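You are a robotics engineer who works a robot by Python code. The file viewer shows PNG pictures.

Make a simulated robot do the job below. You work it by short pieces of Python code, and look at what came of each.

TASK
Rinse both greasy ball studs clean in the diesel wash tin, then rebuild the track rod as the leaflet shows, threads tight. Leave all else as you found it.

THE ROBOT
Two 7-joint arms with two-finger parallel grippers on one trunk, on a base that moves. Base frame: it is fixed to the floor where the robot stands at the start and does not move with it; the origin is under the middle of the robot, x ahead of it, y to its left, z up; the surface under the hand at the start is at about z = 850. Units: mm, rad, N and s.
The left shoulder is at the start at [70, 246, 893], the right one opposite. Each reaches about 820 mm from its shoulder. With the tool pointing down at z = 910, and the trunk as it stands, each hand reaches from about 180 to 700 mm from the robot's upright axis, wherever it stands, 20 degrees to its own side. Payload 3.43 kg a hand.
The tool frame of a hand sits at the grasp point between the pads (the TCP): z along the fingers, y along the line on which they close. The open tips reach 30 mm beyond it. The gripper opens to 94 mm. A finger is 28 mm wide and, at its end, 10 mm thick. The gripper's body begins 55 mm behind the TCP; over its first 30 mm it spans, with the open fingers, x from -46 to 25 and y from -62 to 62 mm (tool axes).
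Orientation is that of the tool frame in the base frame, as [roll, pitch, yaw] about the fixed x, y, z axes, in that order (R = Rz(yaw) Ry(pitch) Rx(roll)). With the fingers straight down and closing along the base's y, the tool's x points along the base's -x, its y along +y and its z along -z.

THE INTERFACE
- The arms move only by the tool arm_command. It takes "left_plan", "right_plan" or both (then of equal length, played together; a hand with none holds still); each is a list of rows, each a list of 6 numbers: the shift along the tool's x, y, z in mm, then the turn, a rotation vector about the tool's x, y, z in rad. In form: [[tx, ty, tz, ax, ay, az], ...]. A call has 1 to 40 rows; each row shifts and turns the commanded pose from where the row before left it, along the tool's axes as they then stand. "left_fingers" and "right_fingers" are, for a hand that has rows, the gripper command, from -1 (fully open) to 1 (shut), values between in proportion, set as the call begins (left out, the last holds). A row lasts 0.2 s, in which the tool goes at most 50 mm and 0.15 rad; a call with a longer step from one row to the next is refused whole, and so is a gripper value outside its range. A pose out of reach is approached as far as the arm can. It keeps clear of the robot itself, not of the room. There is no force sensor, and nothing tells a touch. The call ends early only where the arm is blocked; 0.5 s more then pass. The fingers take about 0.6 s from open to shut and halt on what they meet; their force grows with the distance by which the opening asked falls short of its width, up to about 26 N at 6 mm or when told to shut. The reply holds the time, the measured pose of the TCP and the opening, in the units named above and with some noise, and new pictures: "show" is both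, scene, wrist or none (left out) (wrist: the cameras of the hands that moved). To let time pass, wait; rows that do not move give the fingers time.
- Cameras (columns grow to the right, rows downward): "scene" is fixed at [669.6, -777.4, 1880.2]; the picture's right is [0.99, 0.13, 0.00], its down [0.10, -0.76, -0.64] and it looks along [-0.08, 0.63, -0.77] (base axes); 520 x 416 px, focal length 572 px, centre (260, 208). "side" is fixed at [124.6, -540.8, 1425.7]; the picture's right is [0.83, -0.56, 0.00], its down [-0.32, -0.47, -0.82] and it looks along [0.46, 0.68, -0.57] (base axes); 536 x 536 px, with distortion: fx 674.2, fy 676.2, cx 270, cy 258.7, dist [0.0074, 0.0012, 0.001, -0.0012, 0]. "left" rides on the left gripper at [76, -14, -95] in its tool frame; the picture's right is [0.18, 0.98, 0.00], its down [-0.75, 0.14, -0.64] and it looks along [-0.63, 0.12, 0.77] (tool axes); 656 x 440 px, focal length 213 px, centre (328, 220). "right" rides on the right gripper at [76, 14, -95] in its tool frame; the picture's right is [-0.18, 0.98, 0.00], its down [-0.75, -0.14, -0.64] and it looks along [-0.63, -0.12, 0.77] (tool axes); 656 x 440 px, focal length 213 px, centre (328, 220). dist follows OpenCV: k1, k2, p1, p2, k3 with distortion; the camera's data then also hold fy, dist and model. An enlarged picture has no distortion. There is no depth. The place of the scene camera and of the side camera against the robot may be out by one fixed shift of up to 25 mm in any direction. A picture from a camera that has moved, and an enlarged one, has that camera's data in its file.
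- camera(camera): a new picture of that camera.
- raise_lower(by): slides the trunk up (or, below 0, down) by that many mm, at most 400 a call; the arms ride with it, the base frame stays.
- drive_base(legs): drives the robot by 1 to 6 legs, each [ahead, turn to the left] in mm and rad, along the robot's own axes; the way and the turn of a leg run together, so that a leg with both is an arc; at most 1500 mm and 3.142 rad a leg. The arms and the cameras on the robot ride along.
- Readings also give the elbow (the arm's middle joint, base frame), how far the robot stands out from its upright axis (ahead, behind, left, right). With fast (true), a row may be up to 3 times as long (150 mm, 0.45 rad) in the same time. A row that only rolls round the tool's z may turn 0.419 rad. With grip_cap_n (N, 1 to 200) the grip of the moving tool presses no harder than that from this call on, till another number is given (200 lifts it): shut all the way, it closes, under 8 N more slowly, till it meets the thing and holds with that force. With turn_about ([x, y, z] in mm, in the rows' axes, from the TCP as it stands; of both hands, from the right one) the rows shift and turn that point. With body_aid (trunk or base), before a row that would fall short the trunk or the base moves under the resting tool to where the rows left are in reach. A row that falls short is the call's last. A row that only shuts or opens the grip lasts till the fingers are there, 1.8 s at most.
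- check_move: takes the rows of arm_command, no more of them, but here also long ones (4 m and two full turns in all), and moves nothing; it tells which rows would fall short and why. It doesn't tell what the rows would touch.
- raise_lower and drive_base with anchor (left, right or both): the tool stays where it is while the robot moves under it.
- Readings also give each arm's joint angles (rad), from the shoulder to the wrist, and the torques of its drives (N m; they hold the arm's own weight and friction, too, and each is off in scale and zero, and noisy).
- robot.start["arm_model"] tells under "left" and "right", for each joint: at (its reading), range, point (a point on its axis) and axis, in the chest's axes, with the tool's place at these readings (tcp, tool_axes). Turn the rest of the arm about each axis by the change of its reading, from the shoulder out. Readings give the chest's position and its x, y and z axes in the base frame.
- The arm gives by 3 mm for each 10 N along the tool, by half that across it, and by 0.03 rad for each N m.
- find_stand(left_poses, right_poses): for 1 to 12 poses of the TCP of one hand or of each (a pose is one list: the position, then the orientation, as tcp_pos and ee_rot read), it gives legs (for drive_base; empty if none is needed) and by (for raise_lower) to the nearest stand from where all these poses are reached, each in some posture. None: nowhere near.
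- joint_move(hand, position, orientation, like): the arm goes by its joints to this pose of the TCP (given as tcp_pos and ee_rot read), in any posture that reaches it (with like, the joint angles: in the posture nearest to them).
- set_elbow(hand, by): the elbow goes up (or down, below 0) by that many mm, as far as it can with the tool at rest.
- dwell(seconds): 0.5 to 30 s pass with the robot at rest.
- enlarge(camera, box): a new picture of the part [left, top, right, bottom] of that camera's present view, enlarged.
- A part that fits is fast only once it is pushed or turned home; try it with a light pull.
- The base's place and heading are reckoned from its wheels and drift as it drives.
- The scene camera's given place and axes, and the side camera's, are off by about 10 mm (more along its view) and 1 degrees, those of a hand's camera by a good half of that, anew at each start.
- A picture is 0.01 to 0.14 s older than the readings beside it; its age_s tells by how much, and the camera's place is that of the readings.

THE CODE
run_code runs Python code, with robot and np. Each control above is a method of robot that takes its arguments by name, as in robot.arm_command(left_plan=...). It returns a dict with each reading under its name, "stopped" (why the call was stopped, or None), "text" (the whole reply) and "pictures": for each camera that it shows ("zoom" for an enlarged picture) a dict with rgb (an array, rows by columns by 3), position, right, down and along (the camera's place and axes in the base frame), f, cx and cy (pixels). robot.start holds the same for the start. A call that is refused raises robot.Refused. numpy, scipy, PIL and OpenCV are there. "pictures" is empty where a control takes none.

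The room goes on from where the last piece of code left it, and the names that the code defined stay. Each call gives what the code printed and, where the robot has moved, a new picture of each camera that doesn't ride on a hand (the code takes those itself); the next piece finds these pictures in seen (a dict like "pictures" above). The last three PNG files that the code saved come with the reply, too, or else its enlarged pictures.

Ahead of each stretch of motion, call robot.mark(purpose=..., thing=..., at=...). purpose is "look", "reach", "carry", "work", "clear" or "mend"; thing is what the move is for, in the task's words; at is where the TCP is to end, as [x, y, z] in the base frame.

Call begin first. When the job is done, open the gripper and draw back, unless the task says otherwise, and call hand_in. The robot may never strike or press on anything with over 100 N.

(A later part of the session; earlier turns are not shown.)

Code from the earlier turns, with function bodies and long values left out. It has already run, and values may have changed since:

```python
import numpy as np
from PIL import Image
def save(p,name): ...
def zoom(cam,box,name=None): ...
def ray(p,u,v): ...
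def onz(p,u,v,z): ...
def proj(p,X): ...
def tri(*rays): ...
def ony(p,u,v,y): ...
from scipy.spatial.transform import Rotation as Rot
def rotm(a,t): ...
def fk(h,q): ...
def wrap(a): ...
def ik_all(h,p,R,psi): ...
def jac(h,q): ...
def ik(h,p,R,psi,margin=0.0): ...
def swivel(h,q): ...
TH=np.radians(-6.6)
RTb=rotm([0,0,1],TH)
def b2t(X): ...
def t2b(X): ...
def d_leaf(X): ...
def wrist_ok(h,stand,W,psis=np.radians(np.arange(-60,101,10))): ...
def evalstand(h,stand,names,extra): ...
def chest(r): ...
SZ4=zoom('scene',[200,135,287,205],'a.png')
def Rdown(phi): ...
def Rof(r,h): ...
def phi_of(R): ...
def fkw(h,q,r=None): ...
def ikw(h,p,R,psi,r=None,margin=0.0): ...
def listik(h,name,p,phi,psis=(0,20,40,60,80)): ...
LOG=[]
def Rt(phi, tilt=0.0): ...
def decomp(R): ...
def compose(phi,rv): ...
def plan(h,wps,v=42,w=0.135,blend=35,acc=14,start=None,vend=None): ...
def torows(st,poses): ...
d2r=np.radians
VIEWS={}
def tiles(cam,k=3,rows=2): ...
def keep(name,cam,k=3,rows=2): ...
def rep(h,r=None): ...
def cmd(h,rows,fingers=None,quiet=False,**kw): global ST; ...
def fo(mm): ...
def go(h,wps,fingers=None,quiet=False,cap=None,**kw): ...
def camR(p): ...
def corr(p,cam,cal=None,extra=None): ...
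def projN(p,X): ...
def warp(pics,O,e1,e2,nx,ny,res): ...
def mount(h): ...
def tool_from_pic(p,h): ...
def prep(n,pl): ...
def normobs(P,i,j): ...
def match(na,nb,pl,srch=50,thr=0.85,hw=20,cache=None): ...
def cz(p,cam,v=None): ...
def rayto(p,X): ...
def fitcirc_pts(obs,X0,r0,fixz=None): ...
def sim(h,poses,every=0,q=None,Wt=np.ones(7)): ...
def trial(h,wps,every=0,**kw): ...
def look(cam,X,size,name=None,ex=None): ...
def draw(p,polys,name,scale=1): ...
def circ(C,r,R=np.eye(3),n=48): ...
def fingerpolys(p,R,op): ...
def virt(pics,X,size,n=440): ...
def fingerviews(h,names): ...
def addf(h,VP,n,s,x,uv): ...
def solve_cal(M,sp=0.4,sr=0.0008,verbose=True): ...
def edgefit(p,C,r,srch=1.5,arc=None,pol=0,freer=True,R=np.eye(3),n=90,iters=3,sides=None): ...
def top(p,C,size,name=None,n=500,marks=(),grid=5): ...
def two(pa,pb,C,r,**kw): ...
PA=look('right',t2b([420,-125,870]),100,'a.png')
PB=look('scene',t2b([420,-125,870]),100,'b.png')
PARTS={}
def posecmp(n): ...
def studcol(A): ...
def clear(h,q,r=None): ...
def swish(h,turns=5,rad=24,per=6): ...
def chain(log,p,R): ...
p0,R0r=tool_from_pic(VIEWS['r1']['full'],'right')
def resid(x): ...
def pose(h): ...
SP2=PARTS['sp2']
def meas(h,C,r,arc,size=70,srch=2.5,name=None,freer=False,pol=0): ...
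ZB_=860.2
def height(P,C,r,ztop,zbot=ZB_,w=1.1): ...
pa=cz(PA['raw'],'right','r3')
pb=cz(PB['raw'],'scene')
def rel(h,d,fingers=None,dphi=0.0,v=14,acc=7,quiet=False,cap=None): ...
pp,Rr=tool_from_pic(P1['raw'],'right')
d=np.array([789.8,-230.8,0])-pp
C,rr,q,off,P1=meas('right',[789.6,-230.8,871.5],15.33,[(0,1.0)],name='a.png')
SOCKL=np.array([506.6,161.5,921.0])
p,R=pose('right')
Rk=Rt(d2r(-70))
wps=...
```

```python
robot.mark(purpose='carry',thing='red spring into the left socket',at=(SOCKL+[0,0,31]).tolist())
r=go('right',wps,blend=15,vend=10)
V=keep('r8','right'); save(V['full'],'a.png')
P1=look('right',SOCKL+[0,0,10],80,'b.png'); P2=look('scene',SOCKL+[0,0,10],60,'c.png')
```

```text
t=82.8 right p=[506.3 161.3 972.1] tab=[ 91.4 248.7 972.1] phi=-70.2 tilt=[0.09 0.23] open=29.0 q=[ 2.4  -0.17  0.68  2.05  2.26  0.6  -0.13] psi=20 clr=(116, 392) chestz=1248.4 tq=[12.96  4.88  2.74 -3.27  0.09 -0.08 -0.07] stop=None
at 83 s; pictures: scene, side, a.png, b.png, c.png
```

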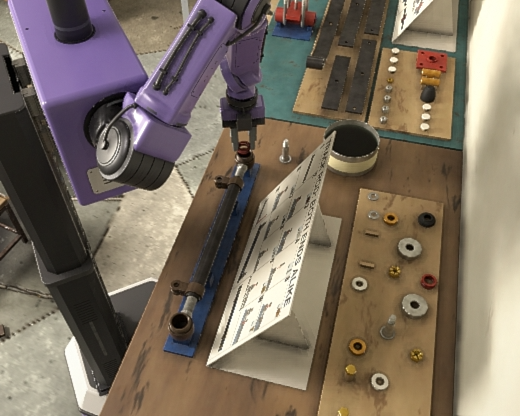

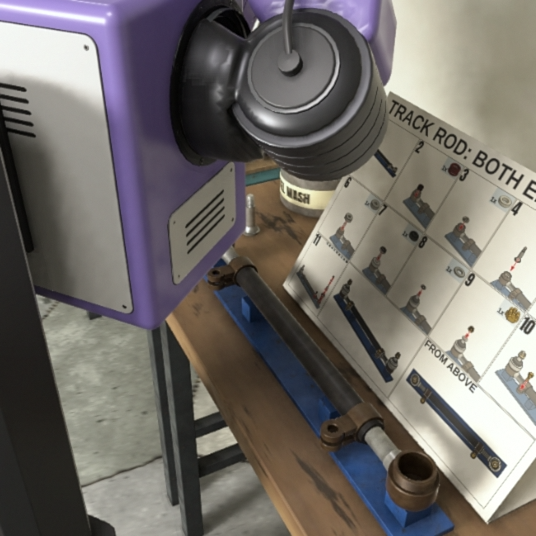

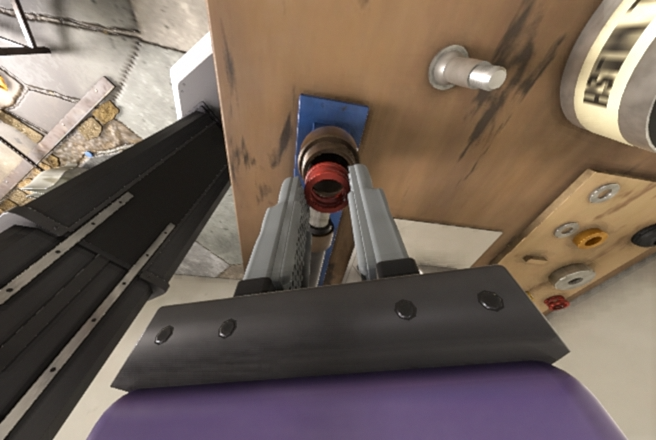

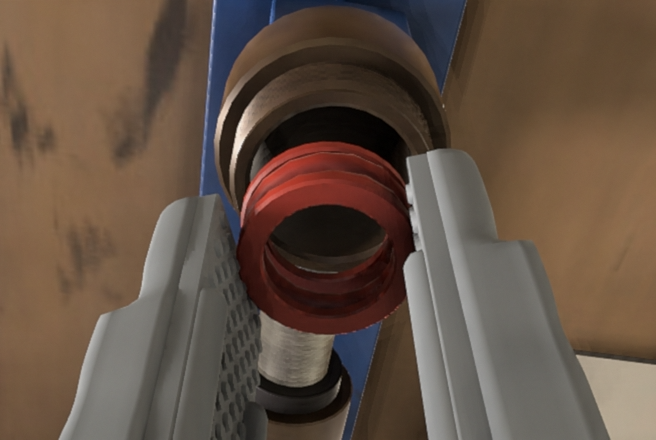

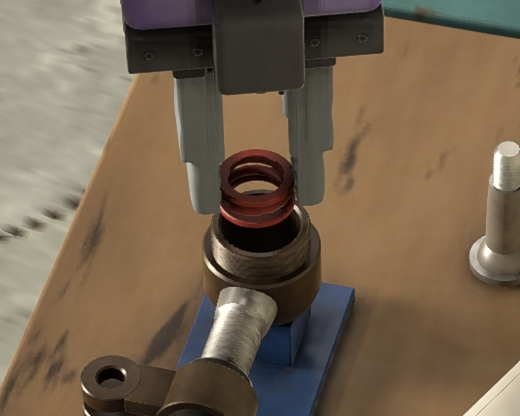

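```python
def shifted(P,Cfit,Cnom):
    q=dict(P); o=np.array(P['position']); d=(Cfit-o)/np.linalg.norm(Cfit-o); m=Cnom-Cfit; q['position']=o+m-d*(m@d); return q
def show2(Ps,polys,name,X,size=70,n=600):
    ims=[draw(virt([P],np.array(X,float),size,n),polys,'tmp.jpg') for P in Ps]; Image.fromarray(np.hstack(ims)).save(name)
BORE=np.array([506.6,161.5,920.7])
b2=edgefit(P2,BORE,16,arc=[(np.pi,1.2)],freer=False,srch=2.5);b1=edgefit(P1,BORE,16,arc=[(np.pi,0.9)],freer=False,srch=2.5); print(b1,b2)
print(edgefit(P1,b1[0],16,arc=[(np.pi,0.9)],freer=True,srch=1),edgefit(P2,b2[0],16,arc=[(np.pi,1.3)],freer=True,srch=1))
BORE=b2[0]; Q1=shifted(P1,b1[0],BORE); p,R=pose('right')
bot=np.r_[p[:2],p[2]-37+1]; a=two(Q1,P2,bot,15.2,arc=[(np.pi,1.0)],srch=2,freer=False); print('bottom',a,a[0]-BORE)
tp=np.r_[p[:2],p[2]-24]; t_=two(Q1,P2,tp,15.1,arc=[(0,1.0)],srch=2,freer=False); print('top',t_,t_[0]-BORE)
pp,Rr=tool_from_pic(P1['raw'],'right'); print('socket in tool',(b1[0]-pp)@Rr,'z diff',p[2]-pp[2])
show2([Q1,P2],[(circ(BORE,16),(0,255,0)),(circ(a[0],15.2),(0,255,255)),(circ(t_[0],15.1),(255,255,0))],'a.png',BORE+[0,0,12])
```

```text
(array([507.61, 162.67, 920.7 ]), 16, 1.0) (array([504.4, 161.2, 920.7]), 16, 0.2647058823529412)
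(array([507.63, 162.89, 920.7 ]), np.float64(15.80594510498653), 1.0) (array([504.16, 158.17, 920.7 ]), np.float64(13.968518236512145), 0.5945945945945946)
bottom (array([504.52, 161.74, 933.89]), 15.2, [1.4, 1.4], 0.96, 1.0) [ 0.12  0.55 13.19]
top (array([504.5 , 161.79, 947.38]), 15.1, [1.5, 1.5], 1.0, 0.96) [ 0.1   0.59 26.68]
socket in tool [ 0.19  1.23 50.37] z diff 0.6292904104145691
at 83 s; pictures: a.png
```

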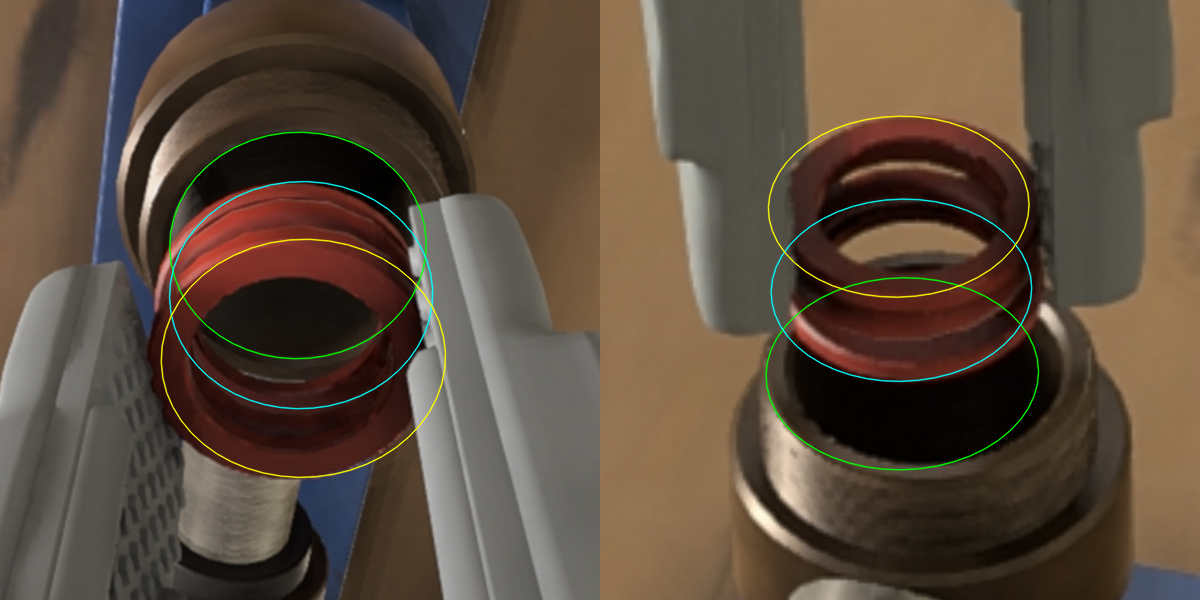

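```python
s4=cz(SZ4,'scene')
for P in (s4,P2):
    print(edgefit(P,[507,161.5,920.7],16,arc=[(np.pi,1.3)],freer=True,srch=1.5,pol=1))
BORE=edgefit(s4,[507,161.5,920.7],15.9,arc=[(np.pi,1.3)],freer=False,srch=1.5,pol=1)[0]; print(BORE)
Q1=shifted(P1,edgefit(P1,b1[0],15.9,arc=[(np.pi,0.9)],freer=False,srch=1,pol=1)[0],BORE)
a=two(Q1,P2,[506,161.7,934],15.2,arc=[(np.pi,1.0)],srch=1.5,freer=False); print('bottom',a,a[0]-BORE)
t_=two(Q1,P2,[506,161.7,947.4],15.1,arc=[(0,1.0)],srch=1.5,freer=False); print('top',t_,t_[0]-BORE)
show2([Q1,P2],[(circ(BORE,16),(0,255,0)),(circ(a[0],15.2),(0,255,255)),(circ(t_[0],15.1),(255,255,0))],'a.png',BORE+[0,0,12])
```

```text
(array([507.22, 162.58, 920.7 ]), np.float64(16.164581398410885), 0.8378378378378378)
(array([507.21, 162.14, 920.7 ]), np.float64(15.823903709092438), 0.972972972972973)
[507.16 162.23 920.7 ]
bottom (array([505.88, 162.26, 933.49]), 15.2, [0.0, 0.0], 0.96, 1.0) [-1.28  0.02 12.79]
top (array([505.86, 162.27, 947.  ]), 15.1, [0.1, 0.1], 1.0, 0.93) [-1.3   0.04 26.3 ]
at 83 s; pictures: a.png
```

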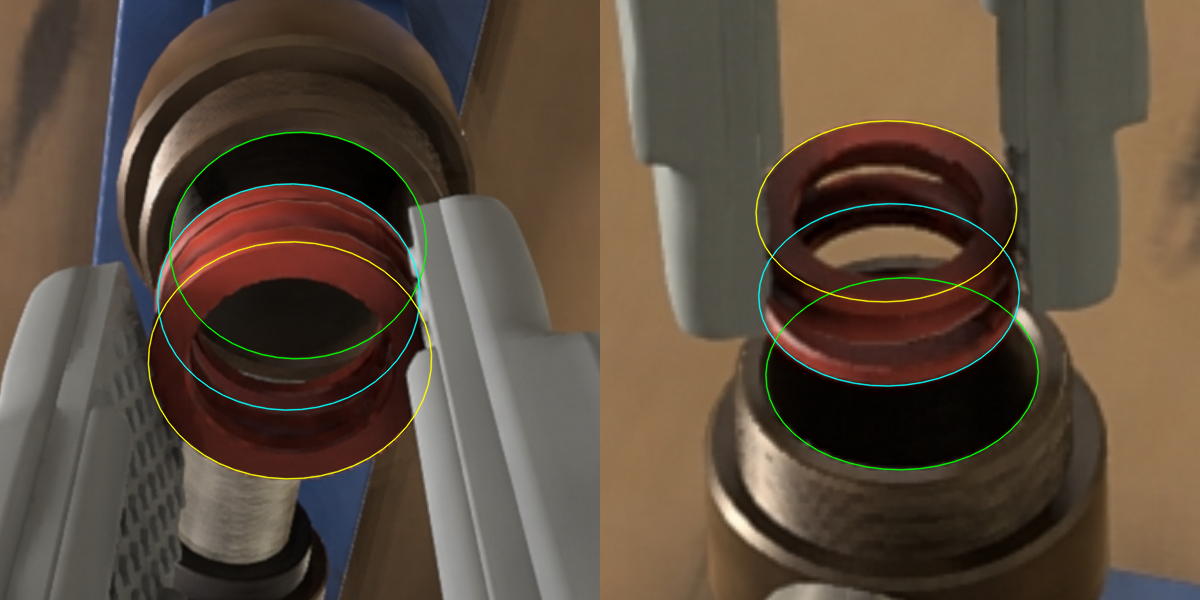

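```python
robot.mark(purpose='carry',thing='red spring into the left socket',at=[507.2,162.2,953.3])
# reference for the hand camera: the socket's outer shoulder, which stays in sight
sh=edgefit(Q1,BORE-[0,0,12.2],24,arc=[(np.pi,1.1)],srch=1.5); print('shoulder',sh); 
rel('right',[1.3,0,-9.5])
P1=look('right',BORE+[0,0,5],80); P2=look('scene',BORE+[0,0,5],60)
f=edgefit(P1,sh[0],sh[1],arc=[(np.pi,1.1)],srch=1.5,freer=False); print(f); Q1=shifted(P1,f[0],sh[0])
a=two(Q1,P2,[507.2,162.2,924],15.2,arc=[(np.pi,1.0)],srch=1.2,freer=False); print('bottom',a,a[0]-BORE)
t_=two(Q1,P2,[507.2,162.2,937.5],15.1,arc=[(0,1.0)],srch=1.2,freer=False); print('top',t_,t_[0]-BORE)
show2([Q1,P2],[(circ(BORE,16),(0,255,0)),(circ(sh[0],sh[1]),(255,0,255)),(circ(a[0],15.2),(0,255,255)),(circ(t_[0],15.1),(255,255,0))],'a.png',BORE+[0,0,5])
```

```text
shoulder (array([507.27, 161.81, 908.5 ]), np.float64(22.910362077473366), 1.0)
t=83.5 right p=[507.3 161.4 962.2] tab=[ 92.3 248.9 962.2] phi=-70.2 tilt=[-0.03  0.11] open=29.0 q=[ 2.38 -0.18  0.66  2.04  2.26  0.57 -0.12] psi=19 clr=(113, 391) chestz=1248.4 tq=[12.59  4.67  2.25 -3.35 -0.11 -0.08  0.01] stop=None
(array([507.79, 162.01, 908.5 ]), np.float64(22.910362077473366), 1.0)
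bottom (array([507.11, 161.67, 924.19]), 15.2, [0.0, 0.0], 1.0, 0.93) [-0.04 -0.57  3.49]
top (array([507.12, 161.73, 937.6 ]), 15.1, [0.1, 0.1], 0.96, 1.0) [-0.04 -0.51 16.9 ]
at 83 s; pictures: scene, side, a.png
```

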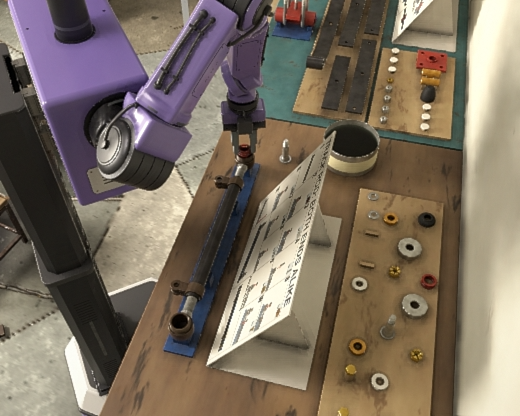

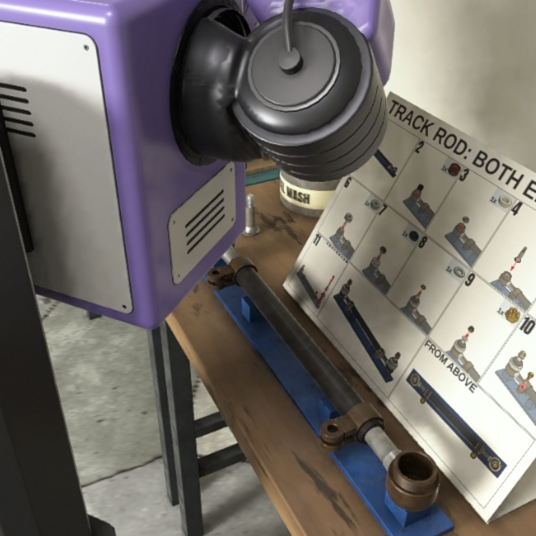

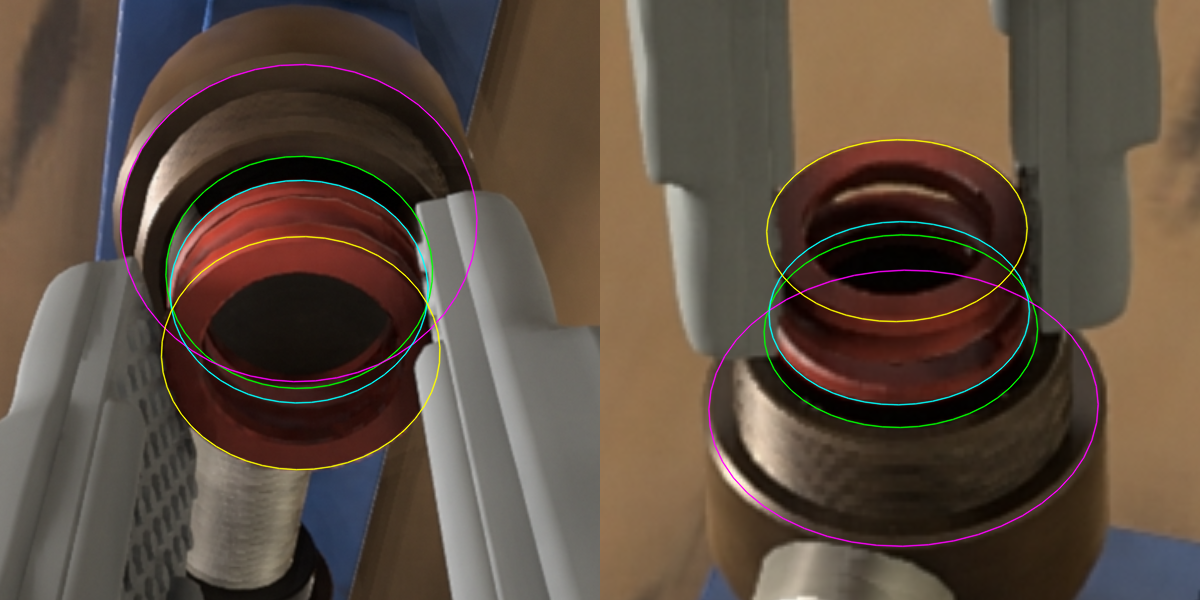

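```python
rel('right',[0,0.7,-9.3],v=6,acc=4)
P1=look('right',BORE,80); P2=look('scene',BORE,60)
f=edgefit(P1,sh[0],sh[1],arc=[(np.pi,1.1)],srch=1.5,freer=False); Q1=shifted(P1,f[0],sh[0])
t_=two(Q1,P2,[507.2,162.2,928.3],15.1,arc=[(0,1.0)],srch=1.2,freer=False); print('top',t_,t_[0]-BORE)
show2([Q1,P2],[(circ(t_[0],15.1),(255,255,0))],'a.png',BORE)
if t_[0][2]-BORE[2]<9:
    robot.mark(purpose='clear',thing='red spring',at=[507.2,162.2,1000])
    cmd('right',[[0,0,0,0,0,0]],fingers=fo(44))
    P1=look('right',BORE,80); P2=look('scene',BORE,60); show2([P1,P2],[],'b.png',BORE)
```

```text
t=84.4 right p=[508.4 161.7 952.4] tab=[ 93.4 249.4 952.4] phi=-70.2 tilt=[0.09 0.23] open=29.0 q=[ 2.36 -0.2   0.65  2.03  2.25  0.55 -0.1 ] psi=19 clr=(110, 392) chestz=1248.4 tq=[12.7   4.69  2.24 -3.15 -0.05 -0.12 -0.02] stop=None
top (array([507.28, 162.11, 927.97]), 15.1, [0.1, 0.1], 1.0, 1.0) [ 0.12 -0.12  7.27]
t=84.9 right p=[508.5 161.9 952.3] tab=[ 93.5 249.6 952.3] phi=-70.2 tilt=[0.09 0.11] open=44.2 q=[ 2.36 -0.2   0.65  2.03  2.25  0.55 -0.1 ] psi=19 clr=(111, 391) chestz=1248.4 tq=[12.41  4.52  2.81 -3.16 -0.02 -0.06 -0.03] stop=None
at 85 s; pictures: scene, side, a.png, b.png
```

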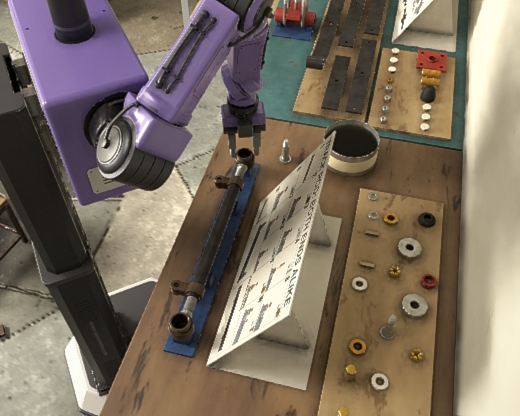

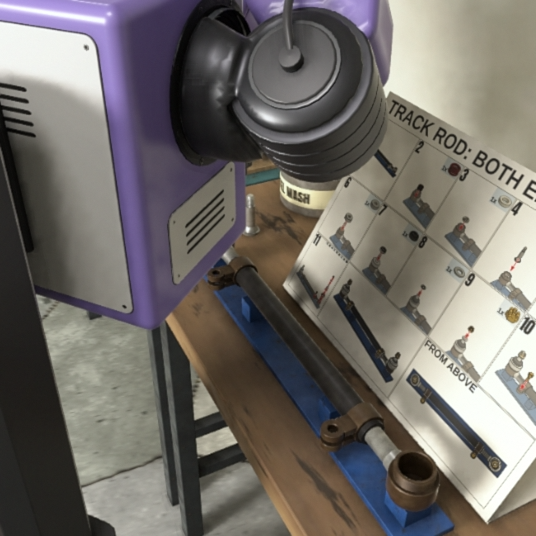

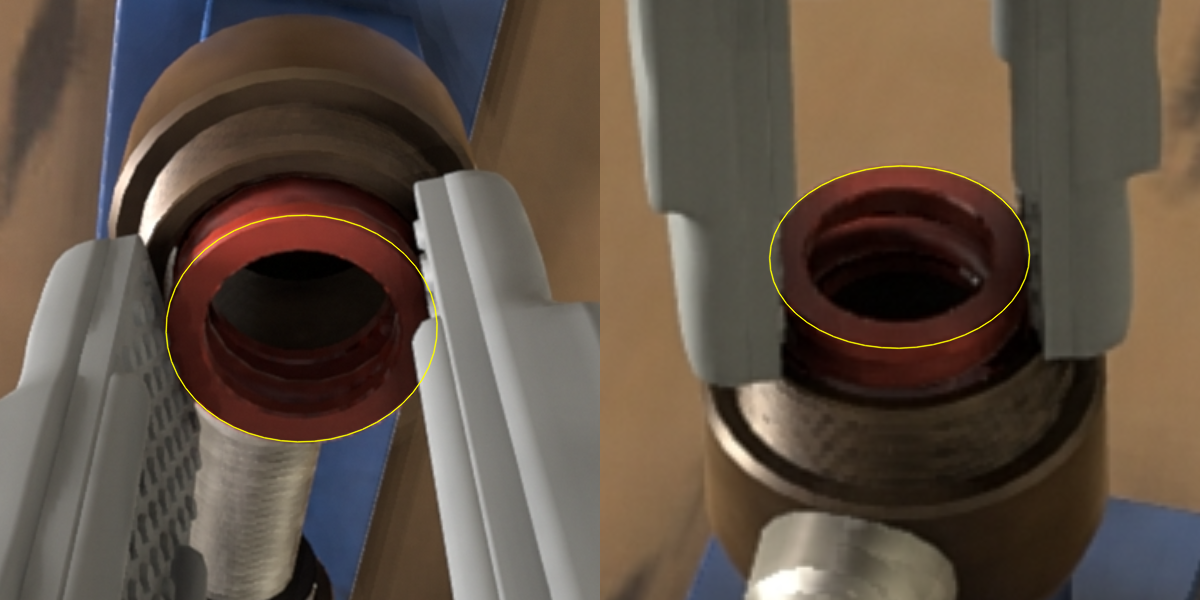

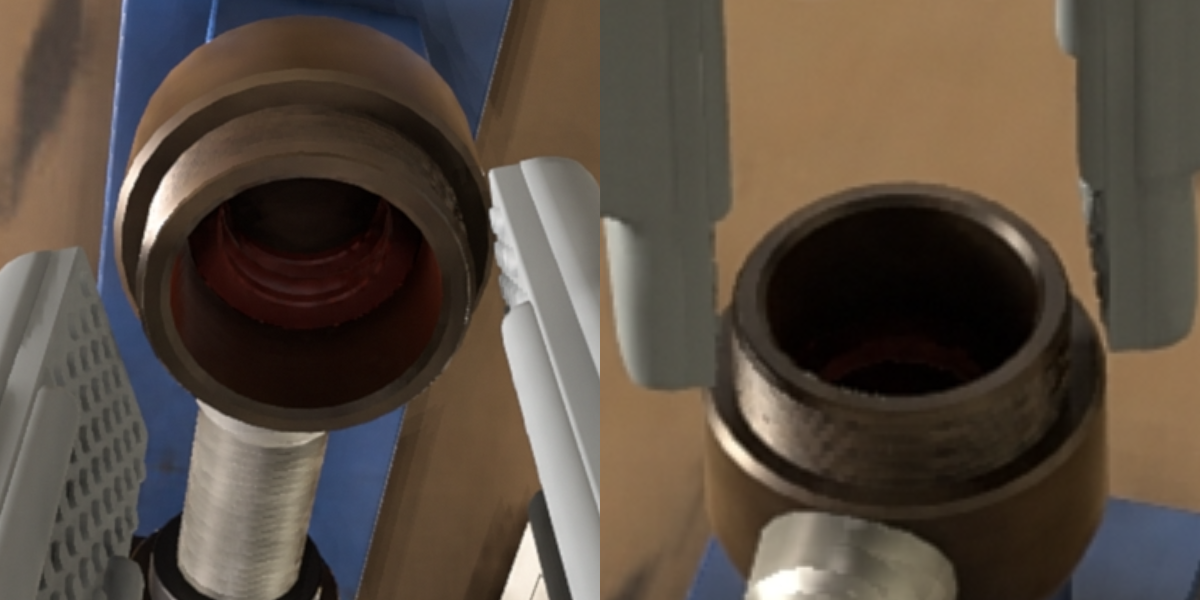

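```python
f=edgefit(P1,sh[0],sh[1],arc=[(np.pi,1.1)],srch=1.5,freer=False); Q1=shifted(P1,f[0],sh[0])
def zon(P,C,r,axis,**kw):
    """height of a circle known to lie on the vertical axis"""
    C=np.array(C,float)
    for it in range(3):
        a=edgefit(P,C,r,freer=False,**kw); o,d=rayto(P,a[0]); t=(np.array(axis[:2])-o[:2])@d[:2]/(d[:2]@d[:2]); X=o+d*t; C=np.r_[axis[:2],X[2]]
    return round(float(X[2]),2),np.round(X[:2]-axis[:2],2),round(a[2],2)
print('spring top',zon(Q1,BORE-[0,0,17],15.1,BORE,arc=[(0,0.9)],srch=2))
print('bore',edgefit(Q1,BORE,16,srch=1))
PW=look('scene',[824.5,-345,866],60,'a.png'); print(height(PW,[824.5,-345,867],15.2,867))
PW1=look('scene',t2b([404,-9,866]),60,'b.png'); print(height(PW1,t2b([405,-12,866]),15.2,867))
```

```text
spring top (903.28, array([0.19, 0.01]), 0.88)
bore (array([507.21, 162.44, 920.7 ]), np.float64(15.802548310399997), 0.9888888888888889)
(array([ 825.56, -342.3 ,  863.04]), np.float64(15.45), np.float64(2.84), 0.95, 0.32)
(array([ 786.91, -135.51,  865.93]), np.float64(15.38), np.float64(5.73), 0.93, 0.61)
at 85 s; pictures: a.png, b.png
```

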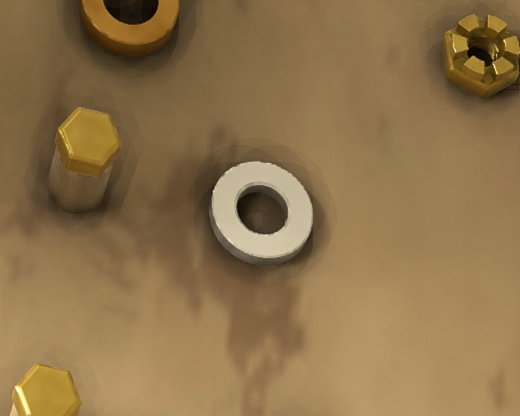

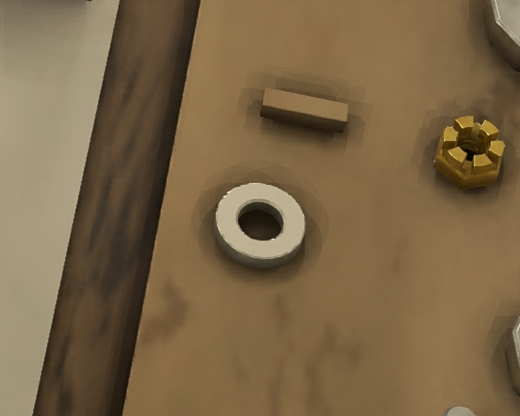

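```python
def tob(h,tgt,Rp,zh,z0=None,fingers=None,run=True,pre=None):
    """from the left socket round the leaflet to a hover over tgt"""
    p,R=pose(h); T=b2t(tgt); ph=np.degrees(decomp(Rp)[0]-TH); ph0=np.degrees(decomp(R)[0]-TH) if pre is None else pre
    wps=[(np.r_[p[:2],z0 or max(p[2]+45,1005)],None),(t2b([330,280,1025]),Rt(d2r(-58))),(t2b([440,190,1025]),Rt(d2r(-52))),(np.r_[tgt[:2],990]+RTb@[0,15,0],Rp),(np.r_[tgt[:2],zh],Rp)]
    trial(h,wps,0,blend=15)
    if run: return go(h,wps,blend=15,vend=10,fingers=fingers)
WH2=edgefit(PW,[825,-344,866.0],15.3,arc=[(0,1.5)],srch=2.5)[0]; print(WH2)
robot.mark(purpose='reach',thing='white seat for the left end',at=[WH2[0],WH2[1],893])
tob('right',WH2,Rt(d2r(-48)),915)
C,rr,q,off,P1=meas('right',WH2,15.3,[(0,1.5)],name='a.png',freer=True,size=60); print(C,rr,q,off,pose('right')[0]); print(height(P1,C,15.3,866))
```

```text
[ 825.07 -343.62  866.  ]
  sim 23 [ 466. -216.  915.] psi 39 [ 2.79  1.17 -0.49  1.57  1.88  0.9  -2.14] (72, 80) err 0.0
  worst clear [56, 80] limit margin 0.02
  24 rows; every row is in reach
t=90.3 right p=[ 826.8 -342.3  920.4] tab=[ 467.6 -214.7  920.4] phi=-47.9 tilt=[ 0.03 -0.23] open=44.2 q=[ 2.65  1.03 -0.48  1.58  2.14  0.79 -2.22] psi=28 clr=(83, 79) chestz=1247.0 tq=[  9.   -12.36   4.04  -4.11  -0.01  -0.1   -0.04] stop=None
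[ 824.62 -343.18  866.  ] 15.39413457463731 1.0 [ 0.72 -2.86 52.65] [ 827.04 -342.44  919.15]
(array([ 824.62, -343.19,  865.95]), np.float64(15.42), np.float64(5.75), 1.0, 1.0)
at 90 s; pictures: scene, side, a.png
```

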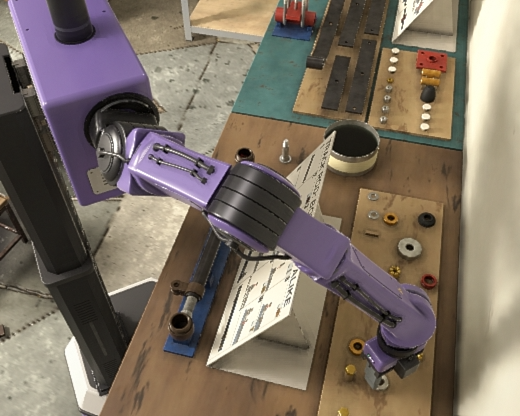

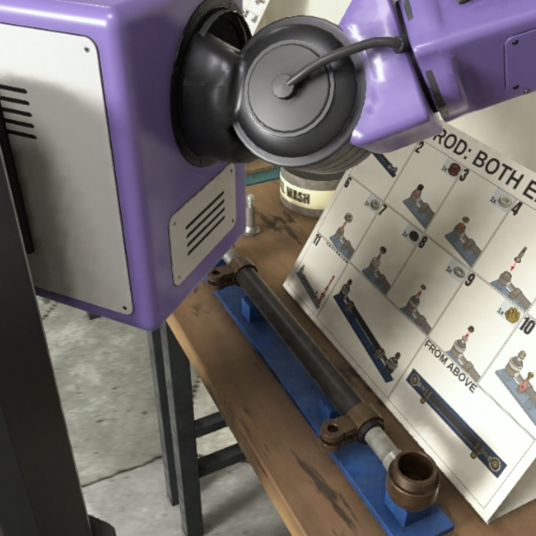

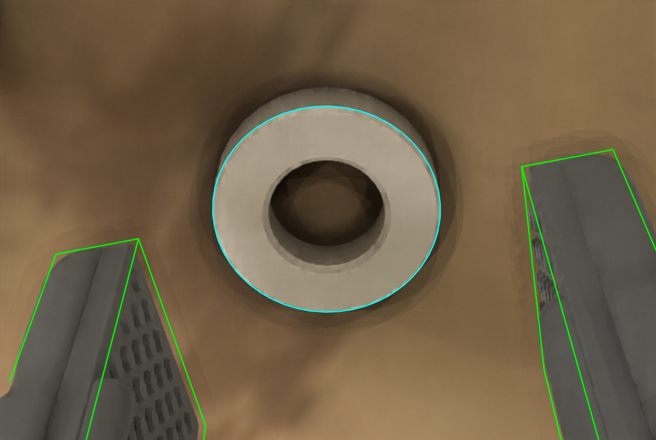

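```python
CH={'right':dict(i0=0,p=p0,R=R0r)}
def cmdpose(h,verbose=False):
    c=CH[h]; log=[l for l in LOG[c['i0']:] if l[0]==h]
    if not log: return c['p'],c['R']
    o=chain(log,c['p'],c['R']); 
    Rm=Rot.from_matrix([Rof(r,h)@R.T for p,R,r in o]).mean().as_matrix()
    dp=np.mean([np.array(r[h+'_tcp_pos'])-Rm@p for p,R,r in o],axis=0)
    p,R=Rm@o[-1][0]+dp,Rm@o[-1][1]
    if verbose: a,b=pose(h); print('actual-cmd',a-p,1e3*Rot.from_matrix(b@R.T).as_rotvec())
    return p,R
def reset_cmd(h):
    p,R=pose(h); CH[h]=dict(i0=len(LOG),p=p,R=R)
_plan=plan
def plan(h,wps,start=None,**kw): return _plan(h,wps,start=start or cmdpose(h),**kw)
def rel(h,d,fingers=None,dphi=0.0,v=14,acc=7,quiet=False,cap=None):
    p,R=cmdpose(h); return go(h,[(p+np.array(d,float),rotm([0,0,1],dphi)@R)],fingers=fingers,v=v,acc=acc,start=(p,R),quiet=quiet,cap=cap)
cmdpose('right',True)
def down_to(h,C,P,ztcp,**kw):
    """C was measured in picture P; corrects for that picture's z noise"""
    pp,Rr=tool_from_pic(P['raw'],h); pa=pose(h)[0]; o=np.array(P['position']); dzc=pa[2]-pp[2]
    C2=C+(C-o)*dzc/(o[2]-C[2]); d=C2-pp; d[2]=ztcp-pa[2]; print('move',d); return rel(h,d,**kw)
down_to('right',C,P1,893.0)
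C,rr,q,off,P1=meas('right',WH2,15.4,[(0,1.5)],name='a.png',freer=True,size=60); print(C,rr,q,off,pose('right')[0])
def byscale(h,P,C,rr,rtrue):
    pp,Rr=tool_from_pic(P['raw'],h); o=np.array(P['position']); return (o+(C-o)*rtrue/rr-pp)@Rr
print('by scale',byscale('right',P1,C,rr,15.42))
```

```text
actual-cmd [-0.26 -0.2   1.66] [-0.16 -0.92 -1.87]
move [ -2.54  -1.46 -26.15]
t=91.5 right p=[ 823.8 -345.   892. ] tab=[ 464.9 -217.7  892. ] phi=-47.9 tilt=[ 0.03 -0.34] open=44.2 q=[ 2.56  1.09 -0.43  1.55  2.11  0.75 -2.19] psi=28 clr=(69, 82) chestz=1247.0 tq=[  9.84 -12.01   3.61  -3.34   0.    -0.06  -0.03] stop=None
[ 823.98 -343.56  866.  ] 15.099805751381933 0.9523809523809523 [ 0.82  1.25 25.24] [ 823.47 -345.07  891.74]
by scale [-0.72  0.99 27.63]
at 91 s; pictures: scene, side, a.png
```

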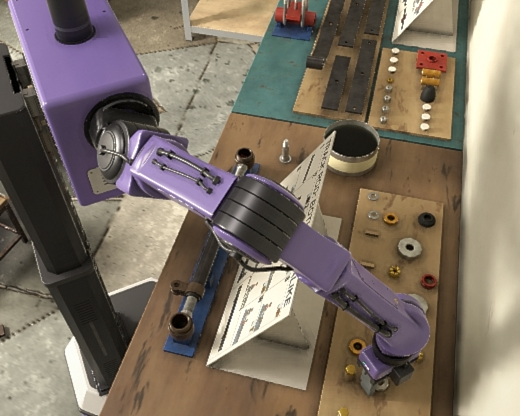

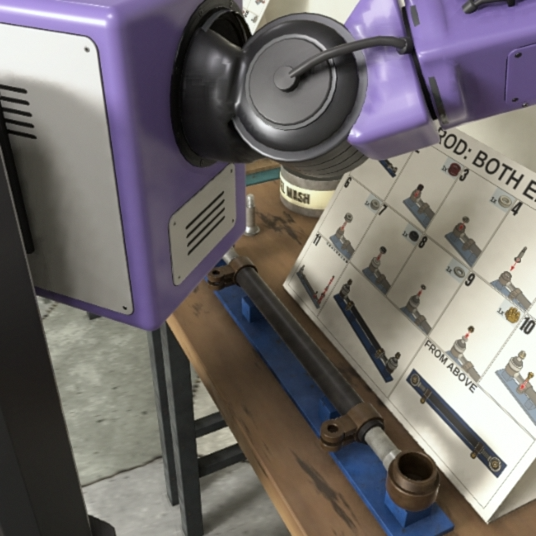

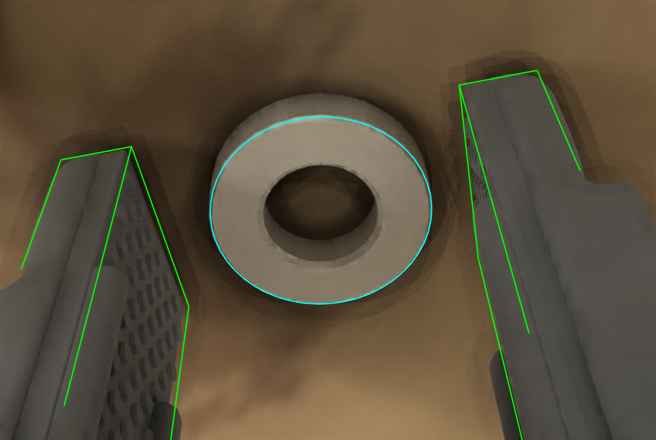

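```python
P2=look('scene',WH2+[0,0,10],60); Cs=edgefit(PW,WH2,15.4,arc=[(0,1.5)],srch=1,freer=False)[0]; R=pose('right')[1]
def tipbox(p,R,op):
    out=[]
    for s in(-1,1):
        y0=s*(op/2+0.9);y1=s*(op/2+10.5)
        out.append(([p+R@np.array(a) for a in [(-14,y0,-10),(-14,y0,30),(14,y0,30),(14,y0,-10)]],(0,255,0)))
        out.append(([p+R@np.array(a) for a in [(-14,y0,30),(-14,y1,30),(-14,y1,10)]],(0,255,0)))
    return out
ims=[]
for o in (off+[-0.3,0,0.5],byscale('right',P1,C,rr,15.45)):
    p=Cs-R@o; ims.append(draw(virt([P2],WH2+[0,0,5],70,600),tipbox(p,R,44.2)+[(circ(Cs,15.4),(0,255,255))],'tmp.jpg'))
Image.fromarray(np.hstack(ims)).save('a.png')
Image.fromarray(top(P1,C,40,n=800,marks=[(C,15.1),(C,7)])).save('b.png')
```

```text
at 91 s; pictures: a.png, b.png
```

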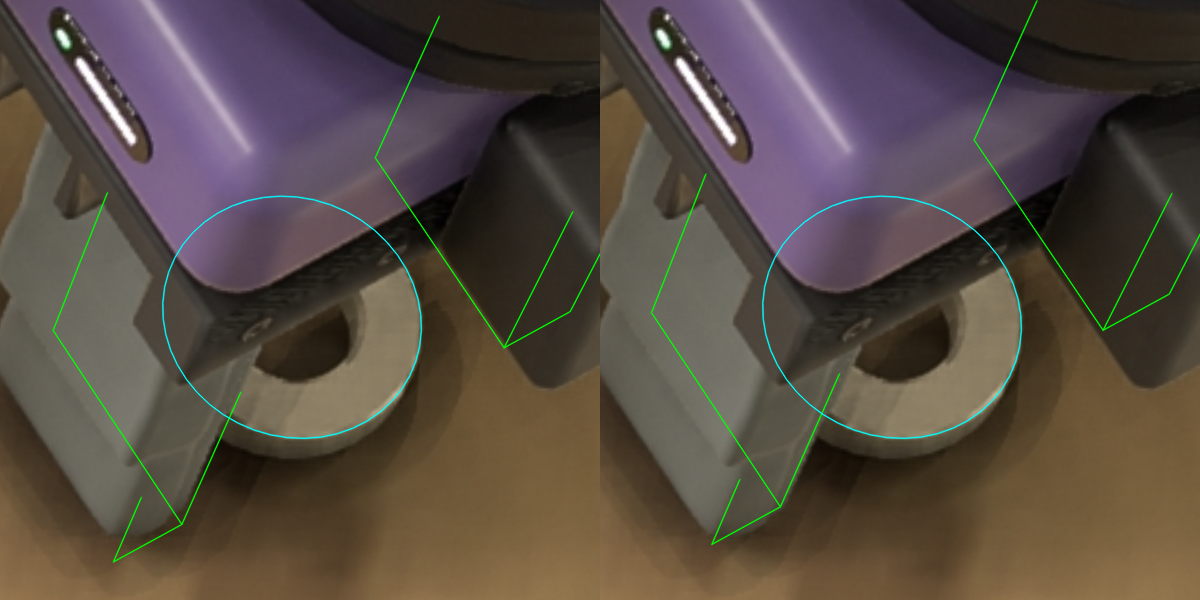

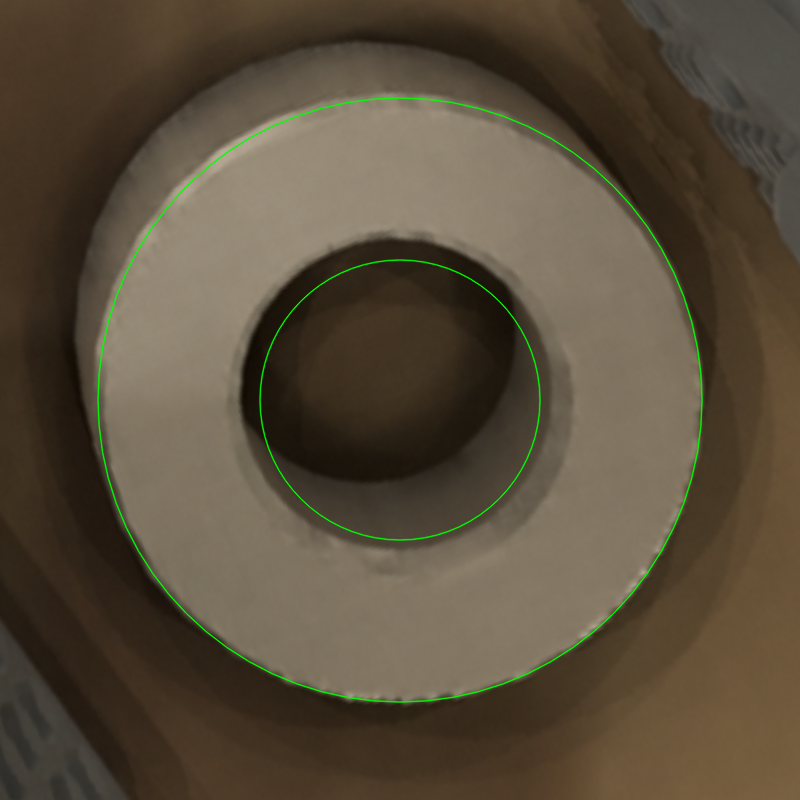

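```python
for size in (45,60,75,100,140):
    P=look('right',WH2,size); a=edgefit(P,C,15.2,arc=[(0,1.5)],srch=1); b=edgefit(P,C,7.6,arc=[(np.pi,1.5)],srch=1.2); c=edgefit(P,C-[0,0,5.8],15.2,arc=[(np.pi,1.3)],srch=1)
    print(size,round(P['f']),P['age_s'],P['raw']['position'],a,b[1],c[1])
v=VIEWS['r6']; P=virt([cz(t,'right','r6') for t in v['tiles']],WH2,60) 
print(edgefit(PW,WH2,15.3,arc=[(0,1.5)],srch=1),edgefit(PW,WH2,7.6,arc=[(np.pi,1.5)],srch=1))
```

```text
45 1284 0.046 [ 790.5 -274.6  986. ] (array([ 823.9 , -343.49,  866.  ]), np.float64(15.147410447679224), 1.0) 7.7590538791148695 15.160196243807862
60 979 0.046 [ 790.5 -274.6  986. ] (array([ 823.98, -343.59,  866.  ]), np.float64(15.083456620241794), 0.9761904761904762) 7.728816125727137 15.170026458781356
75 789 0.046 [ 790.5 -274.6  986. ] (array([ 823.92, -343.53,  866.  ]), np.float64(15.151584348519046), 0.9761904761904762) 7.6912085787480615 15.1796205264839
100 590 0.046 [ 790.5 -274.6  986. ] (array([ 824.03, -343.64,  866.  ]), np.float64(15.049208731354717), 1.0) 7.5914036401172655 15.148825918645946
140 421 0.046 [ 790.5 -274.6  986. ] (array([ 823.91, -343.46,  866.  ]), np.float64(15.201225202384588), 1.0) 7.6549548906732525 15.163344734445982
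(array([ 825.08, -343.62,  866.  ]), np.float64(15.39569815321181), 1.0) (array([ 825.  , -343.97,  866.  ]), np.float64(7.766562152610635), 1.0)
at 91 s; pictures: 387_zoom.png, 389_zoom.png, 391_zoom.png
```

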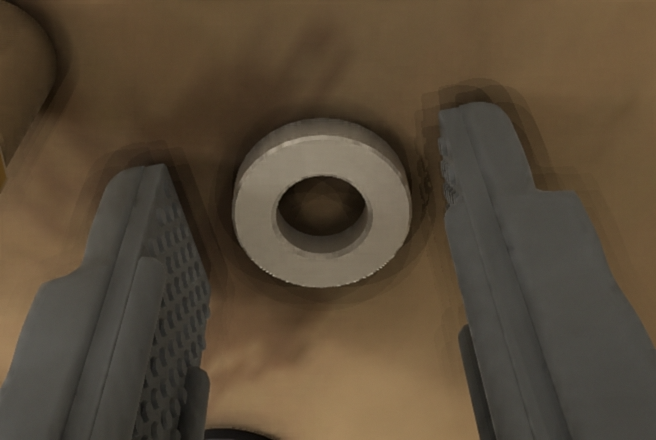

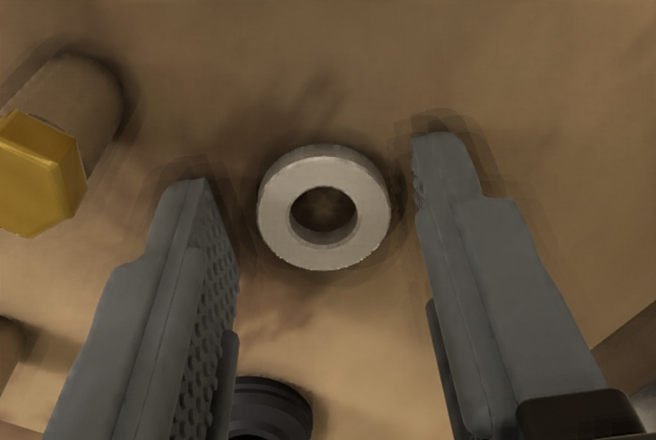

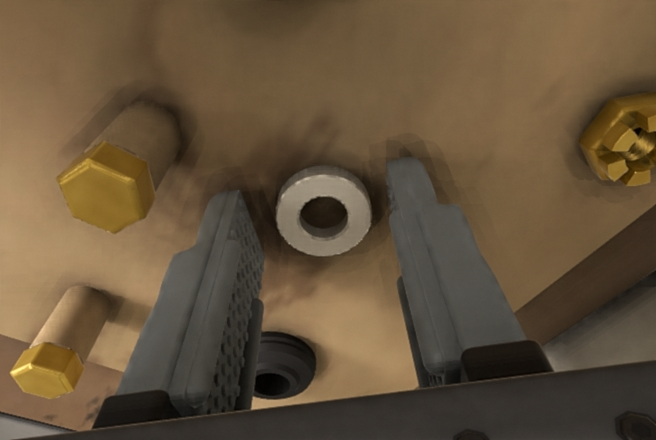

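```python
r=cmd('right',[[0,1.0,0,0,0,0],[0,0,0,0,0,0]],fingers=1)
P1=look('right',WH2,60,'a.png')
def tos(h,tgt,Rk,zh,z0=985,run=True,Rmid=None):
    p,R=cmdpose(h)
    wps=[(np.r_[p[:2],max(z0,p[2]+60)],None),(t2b([440,190,1030]),Rt(d2r(-52))),(t2b([330,280,1030]),Rmid if Rmid is not None else Rt(d2r(-58))),(np.r_[tgt[:2],max(zh+25,1000)],Rk),(np.r_[tgt[:2],zh],Rk)]
    trial(h,wps,0,blend=15)
    if run: return go(h,wps,blend=15,vend=10)
robot.mark(purpose='carry',thing='white seat into the left socket',at=[507.2,162.2,952.3])
tos('right',BORE,Rk,961)
cmdpose('right',True)
def socketviews(size=80):
    P1=look('right',BORE+[0,0,5],size); P2=look('scene',BORE+[0,0,5],60)
    f=edgefit(P1,sh[0],sh[1],arc=[(np.pi,1.1)],srch=2.2,freer=False); print('ref fit',f[0]-sh[0],f[2]); return shifted(P1,f[0],sh[0]),P2
def ringpos(Q1,P2,r,dtop,dbot,name='b.png',rb=None):
    p,R=pose('right')
    a=two(Q1,P2,p-[0,0,dbot],rb or r,arc=[(np.pi,1.0)],srch=2,freer=False); t_=two(Q1,P2,p-[0,0,dtop],r,arc=[(0,1.0)],srch=2,freer=False)
    print('bottom',a[0]-BORE,a[2:],'top',t_[0]-BORE,t_[2:],'tcp',p-BORE)
    show2([Q1,P2],[(circ(BORE,16),(0,255,0)),(circ(a[0],rb or r),(0,255,255)),(circ(t_[0],r),(255,255,0))],name,a[0]); return a[0],t_[0]
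Q1,P2=socketviews(); bt,tp=ringpos(Q1,P2,15.3,27,32)
```

```text
t=92.4 right p=[ 826.4 -343.4  891.7] tab=[ 467.3 -215.8  891.7] phi=-47.9 tilt=[ 0.03 -0.34] open=29.9 q=[ 2.56  1.09 -0.42  1.54  2.1   0.76 -2.19] psi=29 clr=(70, 80) chestz=1247.0 tq=[  9.82 -12.11   3.88  -3.72   0.04  -0.07  -0.05] stop=None
  sim 24 [ 92. 250. 961.] psi 7 [ 2.5  -0.35  0.6   2.04  2.73  0.48 -0.44] (113, 443) err 0.0
  worst clear [54, 80] limit margin 0.05
  25 rows; every row is in reach
t=98.0 right p=[506.8 163.  961.5] tab=[ 91.7 250.5 961.5] phi=-70.0 tilt=[-0.03  0.06] open=29.9 q=[ 2.39 -0.2   0.66  2.04  2.28  0.57 -0.13] psi=19 clr=(115, 396) chestz=1248.3 tq=[12.93  4.75  2.04 -3.49  0.09 -0.12 -0.11] stop=None
actual-cmd [-1.02  0.77  0.26] [ 0.26 -0.91 -1.05]
ref fit [ 0.21 -0.69  0.  ] 1.0
bottom [-1.3  -0.46  6.89] ([0.1, 0.1], 0.96, 0.93) top [-1.26 -0.45 13.62] ([0.0, 0.0], 0.68, 0.75) tcp [-1.04  0.79 40.59]
at 98 s; pictures: scene, side, a.png, b.png
```

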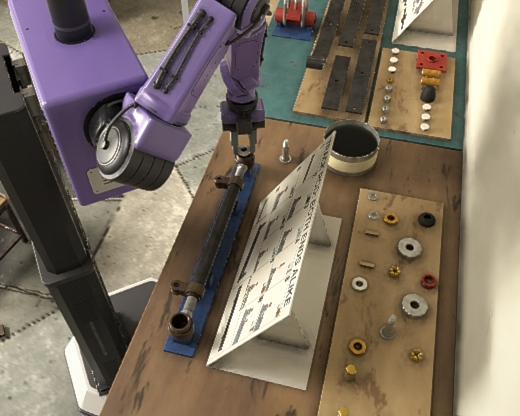

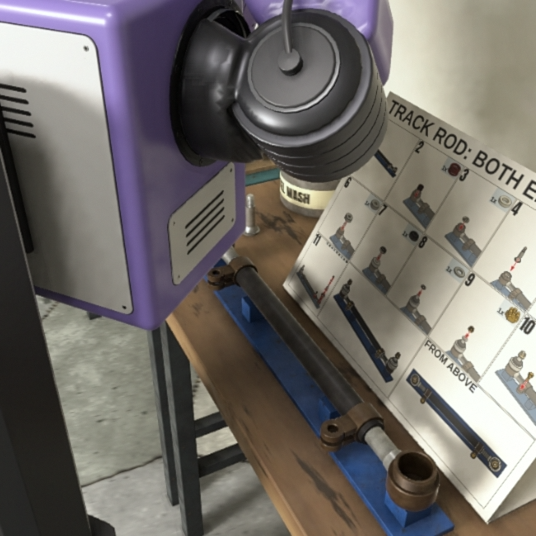

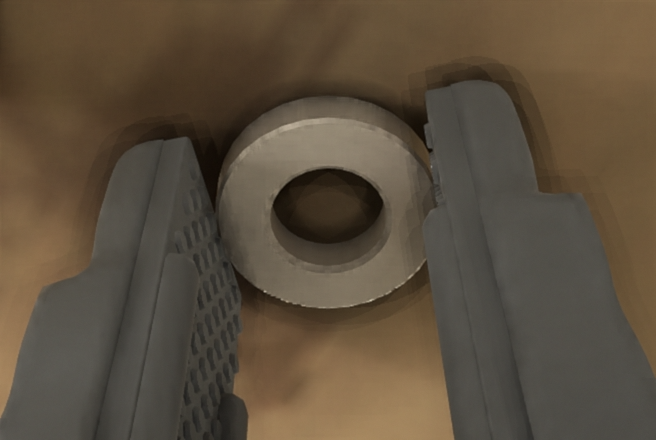

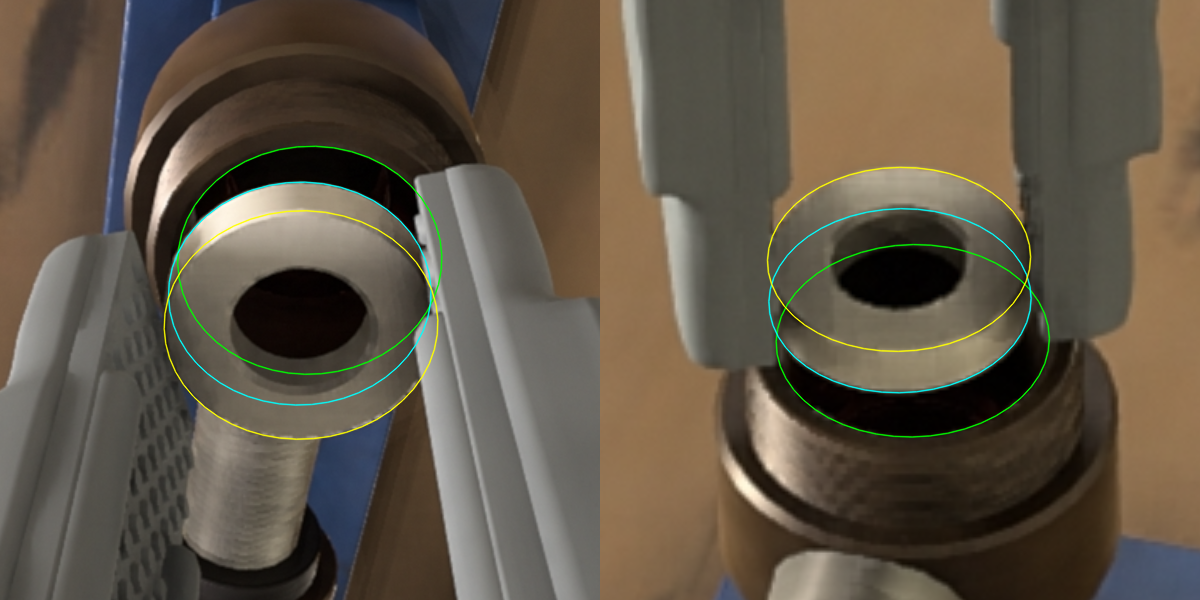

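```python
def seq(h,ds,fingers=None,cap=None,quiet=False):
    p,R=cmdpose(h); rows=[np.r_[R.T@np.array(d,float),0,0,0].tolist() for d in ds]; ex={} if cap is None else dict(grip_cap_n=cap)
    return cmd(h,rows,fingers,quiet,**ex)
seq('right',[[1.3,0.55,-2.0],[0,0,-2.0],[0,0,-2.5],[0,0,-2.4]])
Q1,P2=socketviews(); p,R=pose('right')
t_=two(Q1,P2,BORE+[0,0,4.7],15.3,arc=[(0,1.0)],srch=1.2,freer=False); print('top',t_[0]-BORE,t_[2:],p-BORE)
show2([Q1,P2],[(circ(t_[0],15.3),(255,255,0))],'a.png',BORE)
```

```text
t=99.3 right p=[507.2 163.8 952.5] tab=[ 92.  251.3 952.5] phi=-70.0 tilt=[ 0.03 -0.06] open=29.9 q=[ 2.36 -0.21  0.65  2.02  2.27  0.55 -0.12] psi=18 clr=(112, 395) chestz=1248.3 tq=[12.16  4.93  2.15 -3.54 -0.04 -0.03  0.  ] stop=None
ref fit [ 0.51 -0.27  0.  ] 0.967741935483871
top [ 0.25 -0.99  4.56] ([0.3, 0.3], 0.54, 0.89) [ 0.09  1.16 31.44]
at 99 s; pictures: scene, side, a.png
```

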